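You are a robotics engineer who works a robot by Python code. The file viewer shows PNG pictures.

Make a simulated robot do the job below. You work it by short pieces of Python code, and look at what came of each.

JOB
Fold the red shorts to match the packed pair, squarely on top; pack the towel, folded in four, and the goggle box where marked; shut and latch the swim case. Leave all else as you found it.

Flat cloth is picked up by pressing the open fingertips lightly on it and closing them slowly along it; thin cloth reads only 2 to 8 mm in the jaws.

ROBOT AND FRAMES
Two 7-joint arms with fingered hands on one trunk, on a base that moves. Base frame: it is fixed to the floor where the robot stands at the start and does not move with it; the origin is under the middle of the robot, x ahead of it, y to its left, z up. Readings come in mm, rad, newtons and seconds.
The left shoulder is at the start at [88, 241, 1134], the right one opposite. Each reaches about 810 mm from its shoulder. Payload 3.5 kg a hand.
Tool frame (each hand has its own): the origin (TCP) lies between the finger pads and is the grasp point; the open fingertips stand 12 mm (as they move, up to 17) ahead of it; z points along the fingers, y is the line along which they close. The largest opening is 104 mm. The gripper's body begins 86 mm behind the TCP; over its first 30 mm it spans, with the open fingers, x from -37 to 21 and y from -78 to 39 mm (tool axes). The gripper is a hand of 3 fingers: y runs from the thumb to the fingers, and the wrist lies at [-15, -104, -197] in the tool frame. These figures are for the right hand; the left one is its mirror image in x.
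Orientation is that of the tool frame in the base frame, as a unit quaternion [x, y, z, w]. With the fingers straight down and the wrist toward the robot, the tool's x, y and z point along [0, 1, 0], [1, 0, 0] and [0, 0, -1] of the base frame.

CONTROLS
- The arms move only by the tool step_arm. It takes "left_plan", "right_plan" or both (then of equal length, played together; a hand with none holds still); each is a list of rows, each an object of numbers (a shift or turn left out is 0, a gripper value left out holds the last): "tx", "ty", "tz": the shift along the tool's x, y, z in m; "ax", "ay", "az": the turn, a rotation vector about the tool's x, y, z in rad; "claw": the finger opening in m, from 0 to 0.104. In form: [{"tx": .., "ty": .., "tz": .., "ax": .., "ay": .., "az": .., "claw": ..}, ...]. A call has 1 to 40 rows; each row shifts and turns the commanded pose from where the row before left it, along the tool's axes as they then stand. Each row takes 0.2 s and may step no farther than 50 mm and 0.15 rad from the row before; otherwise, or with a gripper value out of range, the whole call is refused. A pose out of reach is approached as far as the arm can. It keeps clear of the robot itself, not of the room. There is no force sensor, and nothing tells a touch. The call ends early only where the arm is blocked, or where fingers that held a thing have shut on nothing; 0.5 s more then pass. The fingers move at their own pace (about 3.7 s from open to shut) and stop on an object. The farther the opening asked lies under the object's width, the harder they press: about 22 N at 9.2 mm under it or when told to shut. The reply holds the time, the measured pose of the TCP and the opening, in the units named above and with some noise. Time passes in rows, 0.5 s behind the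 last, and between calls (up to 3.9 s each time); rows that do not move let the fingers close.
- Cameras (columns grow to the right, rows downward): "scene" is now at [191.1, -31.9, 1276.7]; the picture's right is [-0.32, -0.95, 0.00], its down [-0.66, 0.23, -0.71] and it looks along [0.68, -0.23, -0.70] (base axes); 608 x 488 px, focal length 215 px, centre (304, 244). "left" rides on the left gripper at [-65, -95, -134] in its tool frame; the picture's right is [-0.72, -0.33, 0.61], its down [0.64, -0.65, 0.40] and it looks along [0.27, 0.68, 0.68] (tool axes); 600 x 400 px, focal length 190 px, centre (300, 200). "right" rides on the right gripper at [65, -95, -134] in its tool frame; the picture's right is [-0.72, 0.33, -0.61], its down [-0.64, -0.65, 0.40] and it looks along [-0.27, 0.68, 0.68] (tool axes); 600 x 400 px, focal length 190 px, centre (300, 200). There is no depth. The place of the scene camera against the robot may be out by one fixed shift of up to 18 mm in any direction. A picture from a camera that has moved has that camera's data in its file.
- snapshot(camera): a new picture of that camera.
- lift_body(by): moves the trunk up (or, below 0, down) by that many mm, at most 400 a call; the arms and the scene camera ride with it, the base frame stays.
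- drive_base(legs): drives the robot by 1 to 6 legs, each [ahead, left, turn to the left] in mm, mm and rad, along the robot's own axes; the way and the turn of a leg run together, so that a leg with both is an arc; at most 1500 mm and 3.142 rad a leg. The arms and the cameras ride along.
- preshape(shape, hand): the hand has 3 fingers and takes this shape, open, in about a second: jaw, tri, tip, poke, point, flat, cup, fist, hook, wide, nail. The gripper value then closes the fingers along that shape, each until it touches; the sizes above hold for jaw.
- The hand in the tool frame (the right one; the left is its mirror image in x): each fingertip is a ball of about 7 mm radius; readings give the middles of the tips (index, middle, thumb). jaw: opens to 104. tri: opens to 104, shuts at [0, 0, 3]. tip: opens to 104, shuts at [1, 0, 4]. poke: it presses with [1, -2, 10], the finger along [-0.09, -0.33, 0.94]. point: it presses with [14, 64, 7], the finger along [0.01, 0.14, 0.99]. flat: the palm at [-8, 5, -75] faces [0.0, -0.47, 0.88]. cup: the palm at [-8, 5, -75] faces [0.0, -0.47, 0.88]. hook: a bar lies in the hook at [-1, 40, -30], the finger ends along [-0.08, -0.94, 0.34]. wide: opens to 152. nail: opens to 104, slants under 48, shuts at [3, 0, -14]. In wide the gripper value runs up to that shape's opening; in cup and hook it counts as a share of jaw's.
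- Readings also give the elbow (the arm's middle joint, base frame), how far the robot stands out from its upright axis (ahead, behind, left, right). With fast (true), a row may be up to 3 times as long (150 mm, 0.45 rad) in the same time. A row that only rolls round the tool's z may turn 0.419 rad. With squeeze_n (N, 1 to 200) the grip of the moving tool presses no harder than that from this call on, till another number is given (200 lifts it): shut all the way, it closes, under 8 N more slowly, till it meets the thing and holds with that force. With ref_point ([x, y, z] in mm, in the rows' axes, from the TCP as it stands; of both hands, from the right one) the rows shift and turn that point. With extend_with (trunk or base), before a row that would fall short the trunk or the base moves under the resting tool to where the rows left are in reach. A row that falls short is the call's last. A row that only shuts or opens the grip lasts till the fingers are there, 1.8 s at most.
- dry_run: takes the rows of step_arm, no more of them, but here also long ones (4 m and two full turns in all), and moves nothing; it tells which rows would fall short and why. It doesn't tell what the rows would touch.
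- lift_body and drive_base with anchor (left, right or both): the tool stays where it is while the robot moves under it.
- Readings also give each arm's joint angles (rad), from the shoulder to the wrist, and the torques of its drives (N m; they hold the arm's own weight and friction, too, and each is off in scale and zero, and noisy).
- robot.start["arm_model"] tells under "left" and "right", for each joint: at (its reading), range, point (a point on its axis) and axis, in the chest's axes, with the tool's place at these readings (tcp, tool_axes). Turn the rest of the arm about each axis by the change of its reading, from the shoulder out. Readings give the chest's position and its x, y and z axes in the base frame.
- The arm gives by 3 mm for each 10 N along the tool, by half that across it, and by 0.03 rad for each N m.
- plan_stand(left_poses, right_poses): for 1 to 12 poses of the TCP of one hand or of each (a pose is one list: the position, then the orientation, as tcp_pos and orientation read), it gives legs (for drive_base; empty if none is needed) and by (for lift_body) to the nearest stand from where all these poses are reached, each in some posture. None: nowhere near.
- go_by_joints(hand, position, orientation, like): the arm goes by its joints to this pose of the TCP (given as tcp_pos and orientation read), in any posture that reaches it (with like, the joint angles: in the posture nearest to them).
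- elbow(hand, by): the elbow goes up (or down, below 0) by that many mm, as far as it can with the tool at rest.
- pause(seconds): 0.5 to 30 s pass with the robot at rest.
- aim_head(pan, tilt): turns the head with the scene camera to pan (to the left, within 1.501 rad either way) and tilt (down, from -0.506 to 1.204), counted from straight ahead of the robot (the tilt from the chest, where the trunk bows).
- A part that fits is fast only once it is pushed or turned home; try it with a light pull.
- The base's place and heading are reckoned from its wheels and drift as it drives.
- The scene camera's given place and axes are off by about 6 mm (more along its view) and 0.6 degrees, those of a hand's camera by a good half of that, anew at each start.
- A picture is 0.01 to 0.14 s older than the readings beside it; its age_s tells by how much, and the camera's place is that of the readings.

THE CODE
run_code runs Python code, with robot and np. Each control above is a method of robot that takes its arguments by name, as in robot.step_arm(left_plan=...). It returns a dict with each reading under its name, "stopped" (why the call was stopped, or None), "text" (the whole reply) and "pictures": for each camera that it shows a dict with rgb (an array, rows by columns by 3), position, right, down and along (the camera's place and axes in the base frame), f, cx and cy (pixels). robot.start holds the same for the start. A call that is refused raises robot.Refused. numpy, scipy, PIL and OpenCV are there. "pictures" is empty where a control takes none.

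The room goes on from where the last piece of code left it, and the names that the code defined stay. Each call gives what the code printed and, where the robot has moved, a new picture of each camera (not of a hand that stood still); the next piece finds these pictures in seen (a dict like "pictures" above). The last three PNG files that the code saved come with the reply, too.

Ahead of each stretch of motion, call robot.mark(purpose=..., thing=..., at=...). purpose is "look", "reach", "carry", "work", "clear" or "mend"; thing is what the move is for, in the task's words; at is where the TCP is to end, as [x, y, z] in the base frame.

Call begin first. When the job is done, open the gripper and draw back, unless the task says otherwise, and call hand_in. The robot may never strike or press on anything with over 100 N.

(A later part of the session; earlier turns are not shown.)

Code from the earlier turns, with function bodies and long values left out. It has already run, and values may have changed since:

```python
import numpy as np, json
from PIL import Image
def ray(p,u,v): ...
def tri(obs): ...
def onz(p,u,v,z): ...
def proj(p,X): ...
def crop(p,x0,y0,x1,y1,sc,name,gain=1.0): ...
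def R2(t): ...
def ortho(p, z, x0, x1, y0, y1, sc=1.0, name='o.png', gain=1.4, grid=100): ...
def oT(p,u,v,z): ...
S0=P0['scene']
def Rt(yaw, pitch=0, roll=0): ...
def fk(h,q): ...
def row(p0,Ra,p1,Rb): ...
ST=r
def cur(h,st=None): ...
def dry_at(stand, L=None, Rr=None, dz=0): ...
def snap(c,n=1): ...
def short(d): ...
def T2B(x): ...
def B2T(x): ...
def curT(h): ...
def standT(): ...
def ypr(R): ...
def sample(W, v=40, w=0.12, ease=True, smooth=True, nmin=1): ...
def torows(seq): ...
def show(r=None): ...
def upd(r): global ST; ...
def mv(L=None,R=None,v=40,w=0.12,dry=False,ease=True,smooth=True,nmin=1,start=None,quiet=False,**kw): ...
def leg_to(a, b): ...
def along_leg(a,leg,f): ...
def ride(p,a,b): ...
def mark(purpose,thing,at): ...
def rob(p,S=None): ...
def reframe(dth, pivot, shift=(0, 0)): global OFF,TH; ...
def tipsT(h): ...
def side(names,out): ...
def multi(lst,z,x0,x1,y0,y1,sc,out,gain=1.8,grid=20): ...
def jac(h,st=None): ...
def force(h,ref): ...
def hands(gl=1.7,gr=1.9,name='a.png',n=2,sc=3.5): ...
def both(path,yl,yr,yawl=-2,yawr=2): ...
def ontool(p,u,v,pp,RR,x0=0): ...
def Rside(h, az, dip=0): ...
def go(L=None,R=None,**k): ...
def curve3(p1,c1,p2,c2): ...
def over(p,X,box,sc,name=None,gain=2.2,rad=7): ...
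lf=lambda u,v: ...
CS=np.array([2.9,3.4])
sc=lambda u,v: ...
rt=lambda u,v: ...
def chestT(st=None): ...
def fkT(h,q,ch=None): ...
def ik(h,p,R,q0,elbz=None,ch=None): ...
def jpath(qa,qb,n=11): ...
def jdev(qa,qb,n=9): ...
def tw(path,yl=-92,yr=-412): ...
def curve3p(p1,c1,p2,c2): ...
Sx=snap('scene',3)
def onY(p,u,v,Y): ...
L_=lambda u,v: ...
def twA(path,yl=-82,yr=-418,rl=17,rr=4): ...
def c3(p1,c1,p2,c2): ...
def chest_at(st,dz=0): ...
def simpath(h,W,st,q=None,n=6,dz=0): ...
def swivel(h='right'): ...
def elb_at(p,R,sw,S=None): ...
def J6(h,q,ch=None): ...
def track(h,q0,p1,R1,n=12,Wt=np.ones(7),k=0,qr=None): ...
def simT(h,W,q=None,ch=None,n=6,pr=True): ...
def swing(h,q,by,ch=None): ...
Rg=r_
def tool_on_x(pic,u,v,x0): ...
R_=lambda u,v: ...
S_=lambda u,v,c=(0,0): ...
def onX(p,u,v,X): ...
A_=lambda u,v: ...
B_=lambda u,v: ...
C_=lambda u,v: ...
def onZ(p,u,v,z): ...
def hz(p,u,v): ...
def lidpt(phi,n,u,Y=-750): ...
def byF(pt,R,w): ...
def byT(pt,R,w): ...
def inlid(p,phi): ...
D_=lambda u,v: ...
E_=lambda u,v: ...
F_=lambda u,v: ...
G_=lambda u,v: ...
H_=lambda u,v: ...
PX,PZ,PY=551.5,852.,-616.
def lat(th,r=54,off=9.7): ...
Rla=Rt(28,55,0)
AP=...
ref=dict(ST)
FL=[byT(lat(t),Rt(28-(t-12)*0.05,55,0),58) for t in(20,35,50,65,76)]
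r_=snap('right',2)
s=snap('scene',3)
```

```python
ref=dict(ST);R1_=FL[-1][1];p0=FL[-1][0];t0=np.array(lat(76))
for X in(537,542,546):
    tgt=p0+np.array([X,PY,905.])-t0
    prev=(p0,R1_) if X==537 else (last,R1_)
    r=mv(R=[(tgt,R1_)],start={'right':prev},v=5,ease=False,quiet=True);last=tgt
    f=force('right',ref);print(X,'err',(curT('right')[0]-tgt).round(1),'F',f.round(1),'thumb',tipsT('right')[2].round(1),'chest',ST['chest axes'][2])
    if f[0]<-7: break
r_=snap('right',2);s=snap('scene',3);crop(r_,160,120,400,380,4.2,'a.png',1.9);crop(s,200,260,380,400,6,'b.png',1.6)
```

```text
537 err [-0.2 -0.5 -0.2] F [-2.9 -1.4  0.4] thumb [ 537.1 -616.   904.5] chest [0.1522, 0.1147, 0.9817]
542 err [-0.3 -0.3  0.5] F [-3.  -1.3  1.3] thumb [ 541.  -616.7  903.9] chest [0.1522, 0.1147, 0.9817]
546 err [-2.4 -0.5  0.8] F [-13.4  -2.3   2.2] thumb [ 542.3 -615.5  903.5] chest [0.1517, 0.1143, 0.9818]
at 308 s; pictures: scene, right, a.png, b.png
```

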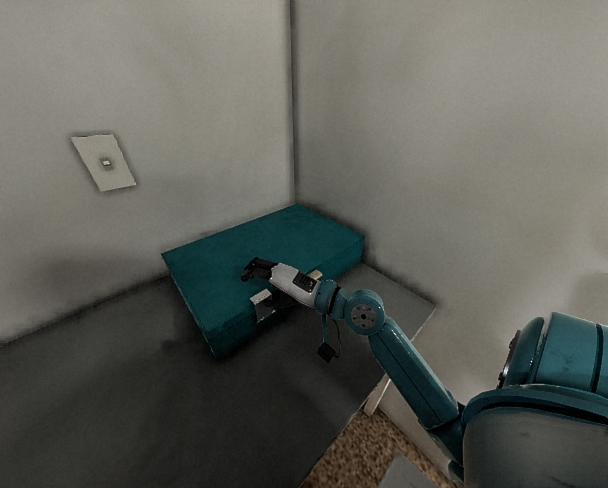

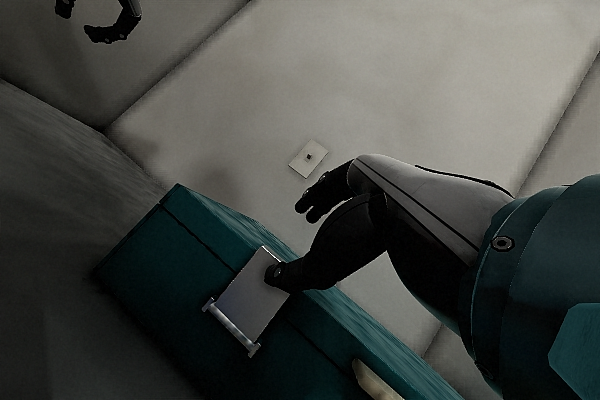

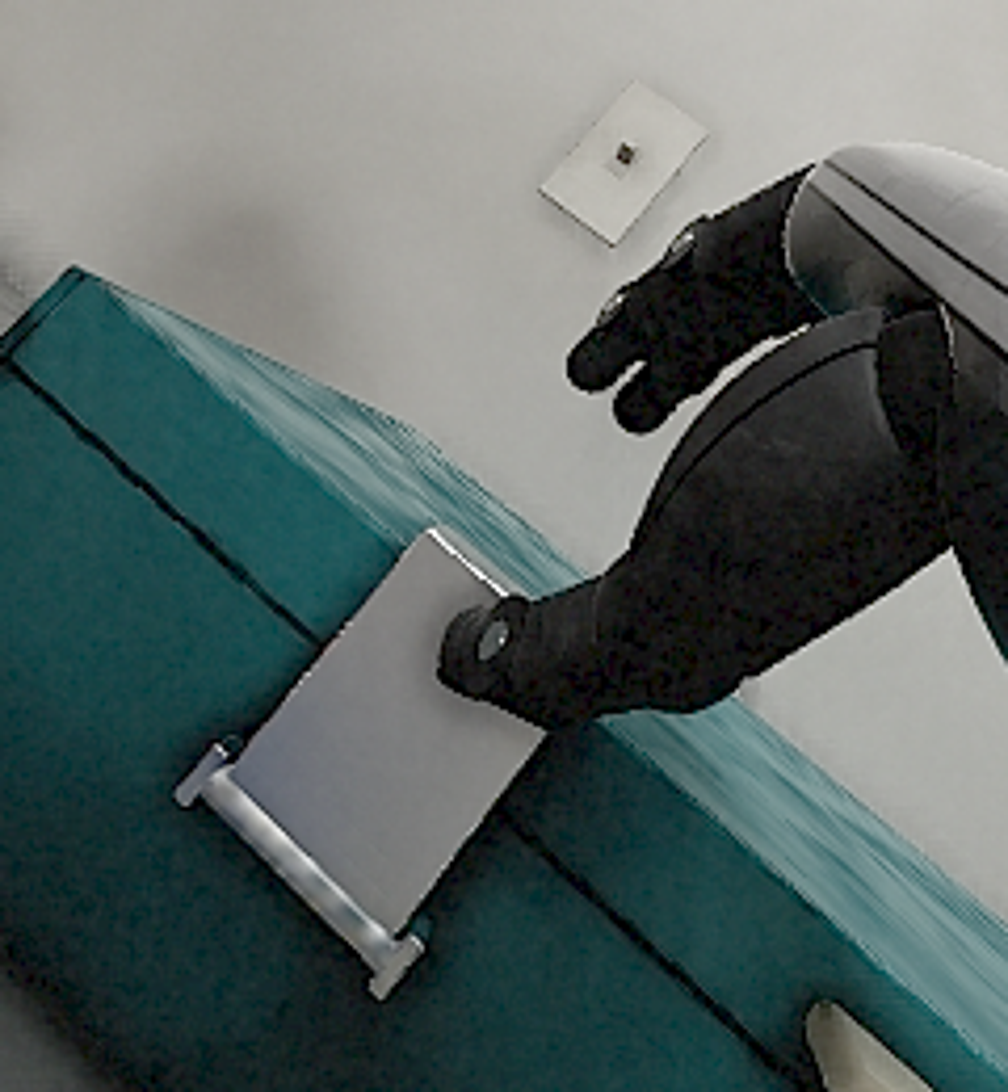

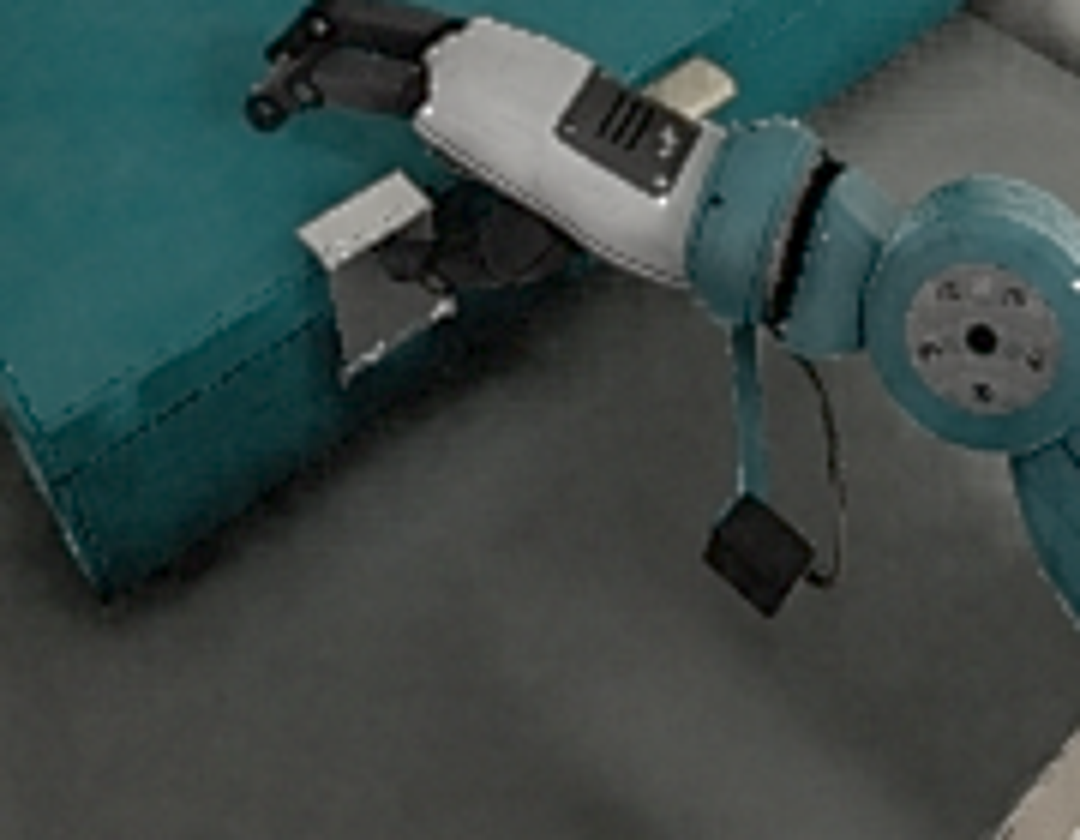

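```python
K_=lambda u,v:(r_,160+u/4.2,120+v/4.2);M_=lambda u,v:(s,200+u/6+CS[0],260+v/6+CS[1])
for n,a,b in[('plate top left',(430,530),(330,270)),('plate low left',(232,770),(343,372)),('plate low right',(395,937),(447,305)),('lid corner top',(75,267),(47,425))]:
    x,e=tri([K_(*a),M_(*b)]);print(n,B2T(x).round(1),e.round(1))
# both long edges of the plate should be vertical lines of equal spacing if it is upright
for X in(549,): print([onX(*K_(u,v),X).round(1).tolist() for u,v in[(430,530),(232,770),(545,735),(395,937)]])
crop(s,240,280,285,330,20,'a.png',1.6)
```

```text
plate top left [ 541.4 -591.2  914.8] [3. 3.]
plate low left [ 541.5 -589.3  858.6] [4.6 4.6]
plate low right [ 535.2 -632.1  862.5] [1.7 1.7]
lid corner top [ 553.1 -490.3  908.1] [0.6 0.6]
[[549.0, -592.8, 915.1], [549.0, -592.1, 857.8], [549.0, -635.1, 899.8], [549.0, -634.9, 856.4]]
at 308 s; pictures: a.png
```

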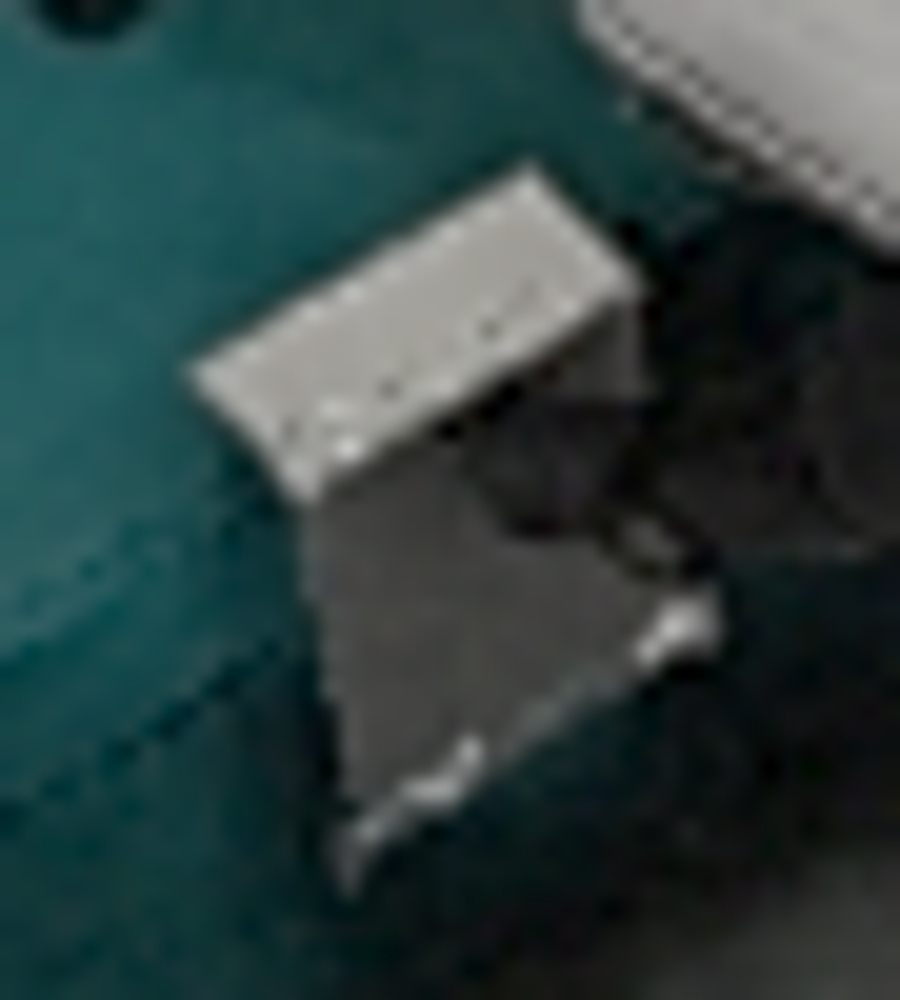

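```python
pL,RL=curT('left')
W=[((530,-622,942),Rt(28,52,0),70),((495,-675,990),Rt(33,32,0),104),((485,-730,1040),Rt(33,12,0),104)]
Lw=[(pL,RL,70),(pL,RL,104),(pL,RL,104)]
simT('right',W)
mark('clear','swim case latch',W[-1][0])
r=go(L=Lw,R=W,v=26,w=0.1,start={'right':(last,R1_)})
s=snap('scene',4);r_=snap('right',3)
crop(s,140,180,400,380,4.6,'a.png',1.6);crop(r_,0,60,400,400,3,'b.png',1.9)
```

```text
r [ 530 -622  942] [-0.2  0.3  0.3  2.4  1.2 -0.7 -0.6] err 0 elb [  93. -741.  856.] wr [ 343. -739.  981.]
r [ 495 -675  990] [-0.   0.7  0.6  2.5  1.3 -1.2 -0.1] err 0 elb [ 142. -847.  913.] wr [ 341. -793. 1102.]
r [ 485 -730 1040] [ 0.2  1.2  0.6  2.3  1.6 -1.4  0.1] err 0 elb [ 188. -923. 1028.] wr [ 373. -821. 1211.]
NOT RUN: right hand would fall short: row 5 (row 5: joint 4 at its end (1 is at the shoulder); short by 19.0 mm and 0.07 rad; another posture of the arm reaches the last pose; with extend_with the robot looks for a place from which the rows are in reach)
at 308 s; pictures: scene, a.png, b.png
```

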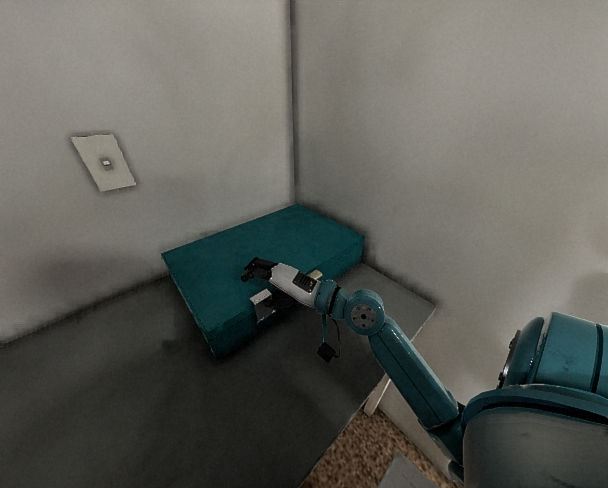

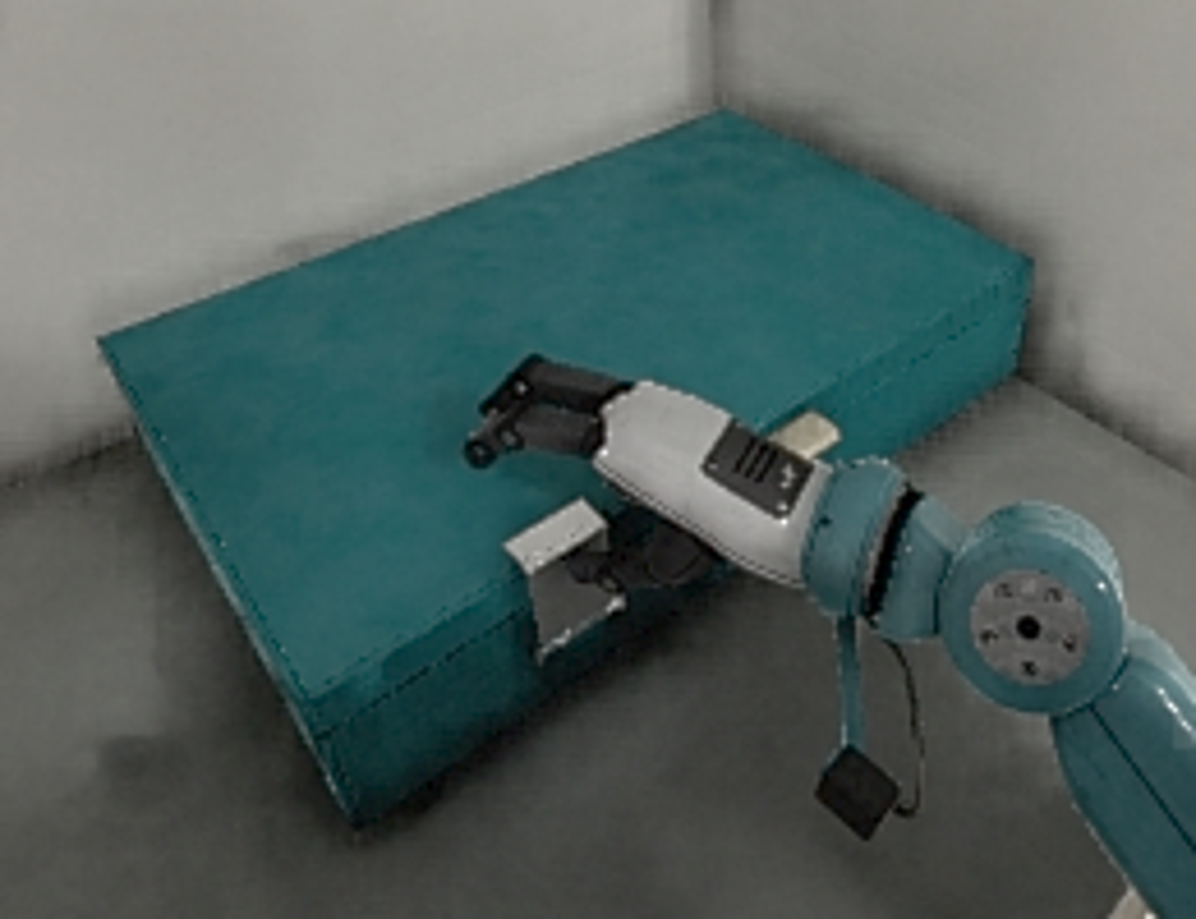

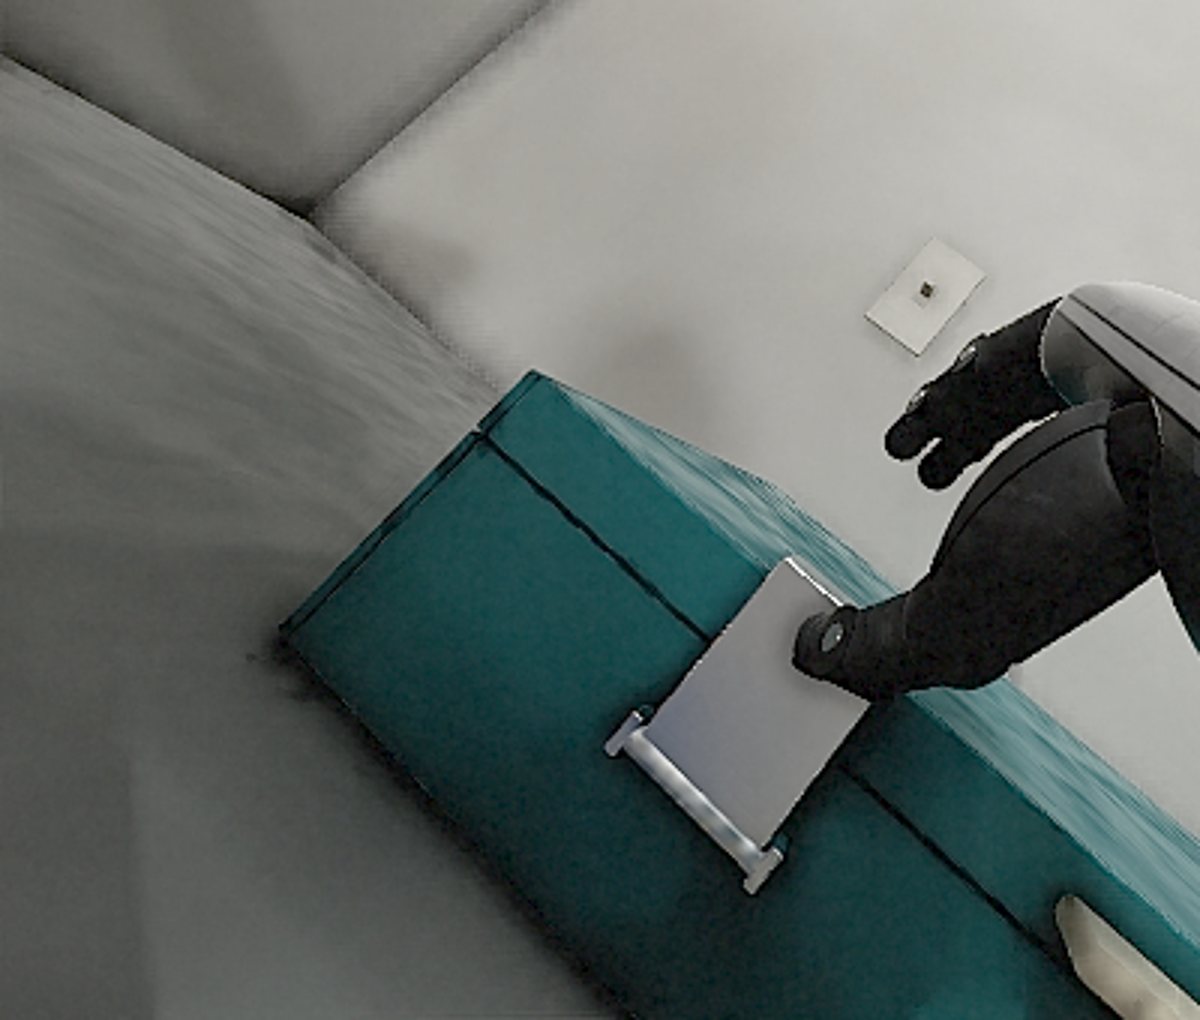

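```python
print('floor thing',oT(s,402,455,0).round(),oT(s,382,487,0).round(),oT(s,440,487,0).round())
W=[((538,-620,942),Rt(28,52,0),70),((528,-670,1000),Rt(34,36,0),104),((520,-700,1065),Rt(36,16,0),104)]
simT('right',W)
mark('clear','swim case latch',W[-1][0])
r=go(L=Lw,R=W,v=26,w=0.1,start={'right':(last,R1_)})
s=snap('scene',4);r_=snap('right',3)
crop(s,140,180,400,380,4.6,'a.png',1.6);crop(r_,0,60,400,400,3,'b.png',1.9)
```

```text
floor thing [ 146. -940.    0.] [ 152. -793.    0.] [  -1. -967.    0.]
r [ 538 -620  942] [-0.1  0.3  0.3  2.4  1.1 -0.7 -0.6] err 0 elb [ 102. -739.  853.] wr [ 351. -737.  981.]
r [ 528 -670 1000] [ 0.1  0.7  0.5  2.4  1.3 -1.1 -0.2] err 0 elb [ 172. -840.  906.] wr [ 370. -795. 1098.]
r [ 520 -700 1065] [ 0.6  1.2  0.2  2.2  1.6 -1.4  0.1] err 0 elb [ 231. -920. 1038.] wr [ 404. -803. 1226.]
["left joints allow a turn about the tool's z of: [3.84, -1.92]", "right joints allow a turn about the tool's z of: [2.618, -3.142]"]
left [620.3 -97.8 985.2] ypr [ 2.8 11.9 17.2] w 95.3 elb [ 334.9   88.3 1181. ] q [2.093, 1.04, -1.881, 2.196, 0.785, -1.426, 1.225]
right [ 520.2 -700.9 1065.2] ypr [36.1 15.7  0. ] w 97.9 elb [ 229.7 -921.3 1043. ] q [0.553, 1.19, 0.248, 2.239, 1.587, -1.365, 0.075]
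t 310.7 stand [  76.6 -400.     0. ] chest [349.8, -218.6, 1135.9] [0.1521, 0.1146, 0.9817] out [620.0, 240.0, 550.0, 600.0]
at 311 s; pictures: scene, right, left, a.png, b.png
```

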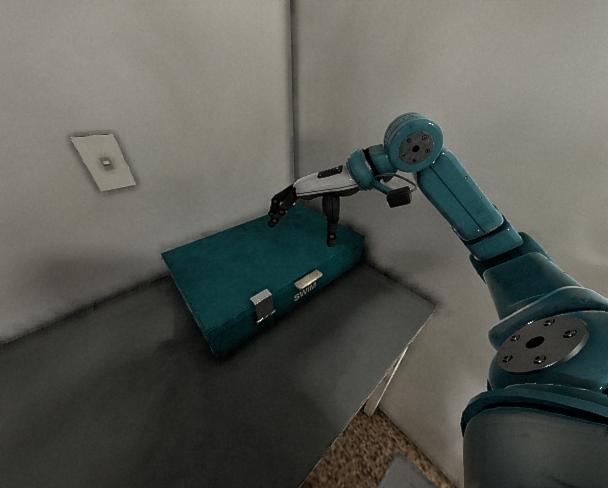

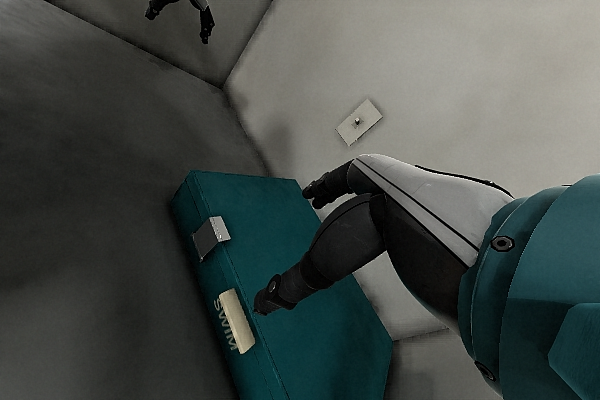

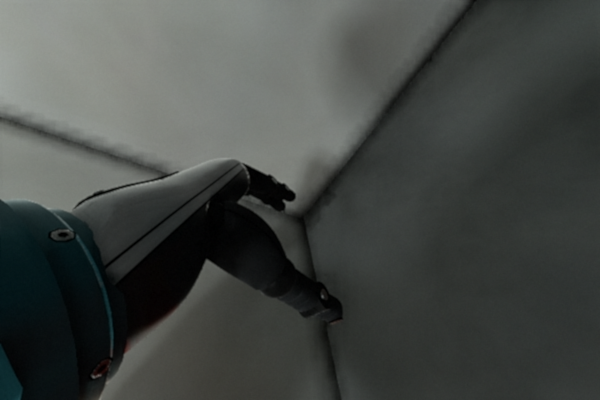

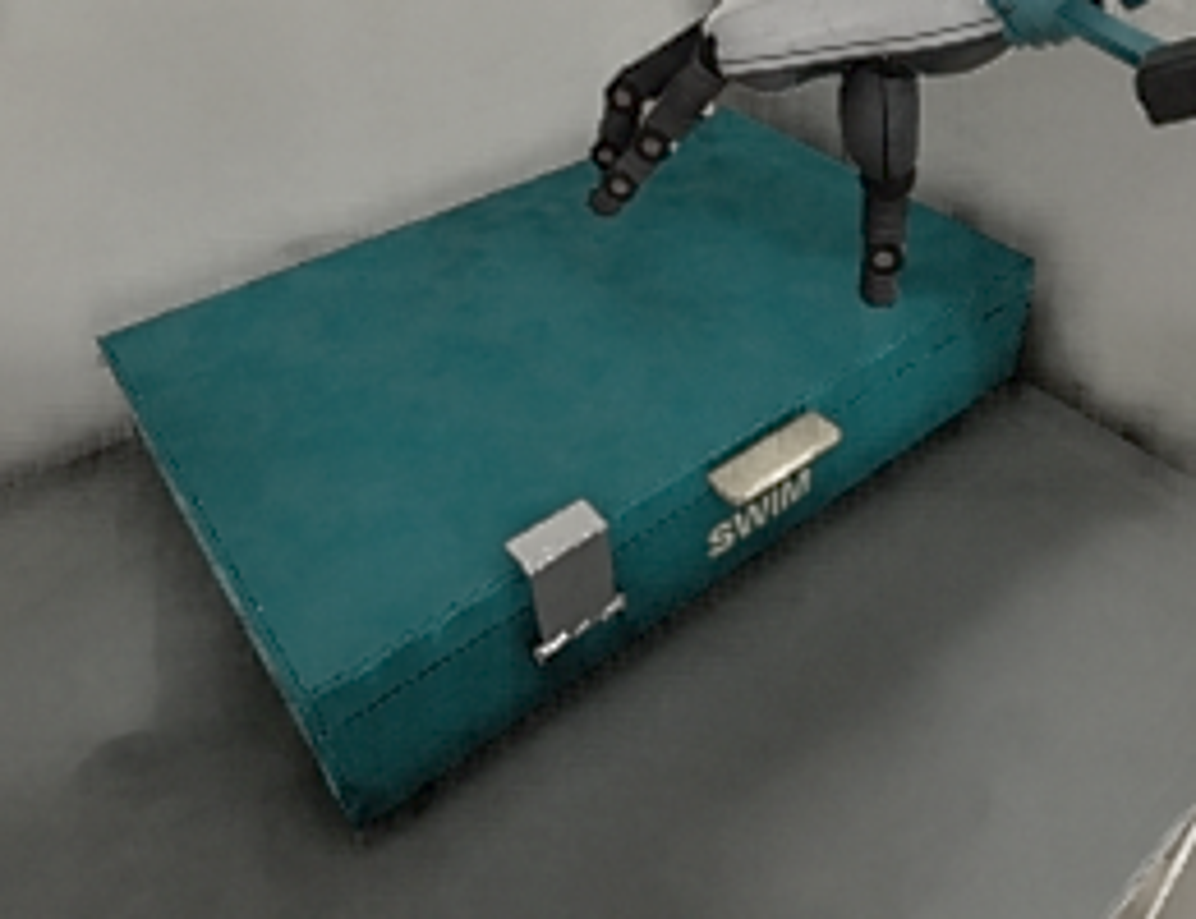

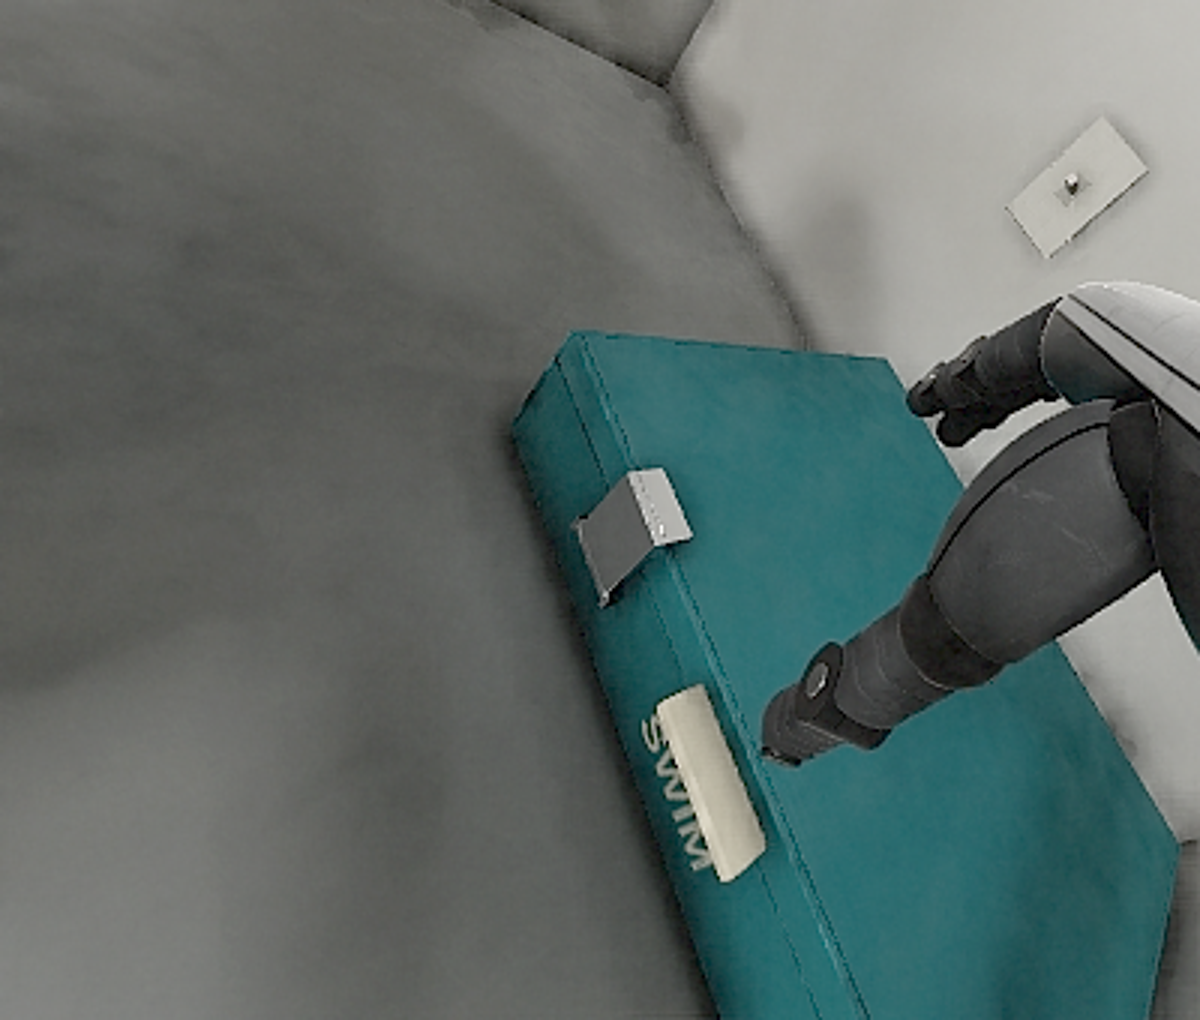

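```python
def swcrop(p,sc=12,half=22):
    q=proj(p,T2B(np.array([935,-462,1150.])));x,y=int(q[0]),int(q[1])
    return Image.fromarray((((p['rgb']/255.)**(1/1.5))*255).astype(np.uint8)).crop((x-half,y-half,x+half,y+half)).resize((2*half*sc,2*half*sc),Image.BICUBIC)
ims=[swcrop(p) for p in(S0,Sx,s)]
o=Image.new('RGB',(sum(i.width for i in ims),ims[0].height));x=0
for i in ims:o.paste(i,(x,0));x+=i.width
o.save('a.png')
print('hook inner edge',[oT(r_,u/3,60+v/3,916).round() for u,v in[(663,469),(692,538)]],'lid front edge',[oT(r_,u/3,60+v/3,907).round() for u,v in[(575,332),(860,1015)]])
```

```text
hook inner edge [array([ 571., -593.,  916.]), array([ 570., -636.,  916.])] lid front edge [array([ 561., -488.,  907.]), array([ 558., -854.,  907.])]
at 311 s; pictures: a.png
```

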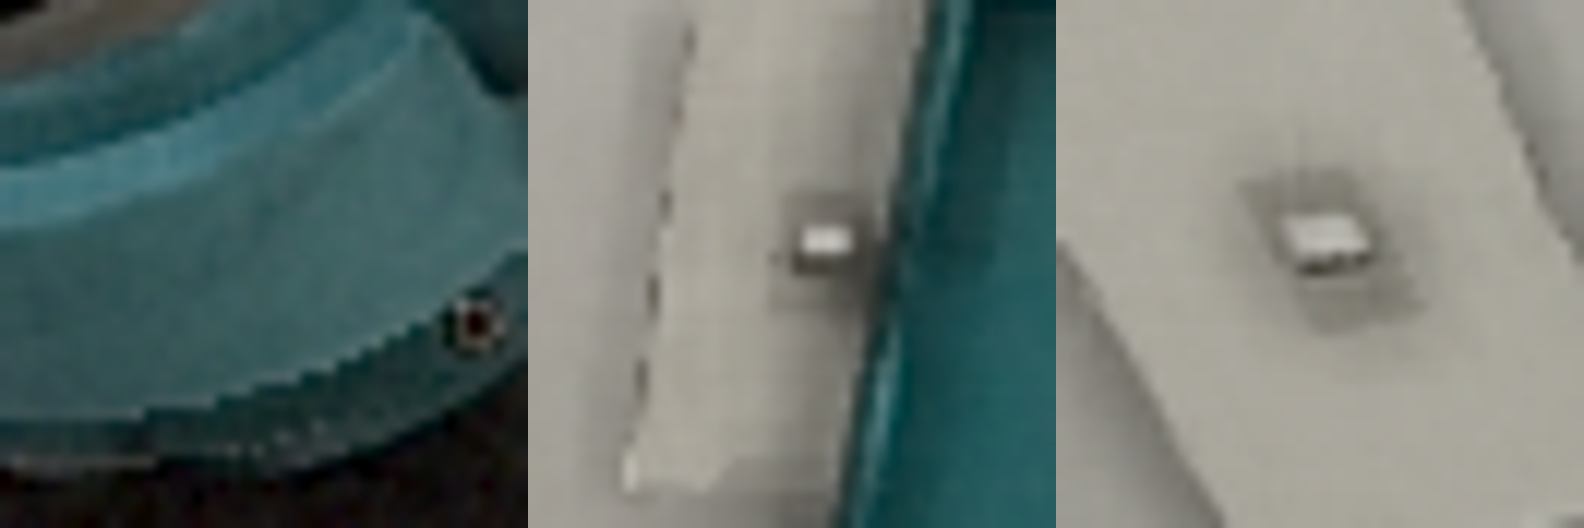

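Request:
hand_in()

```text
Handed in.
```

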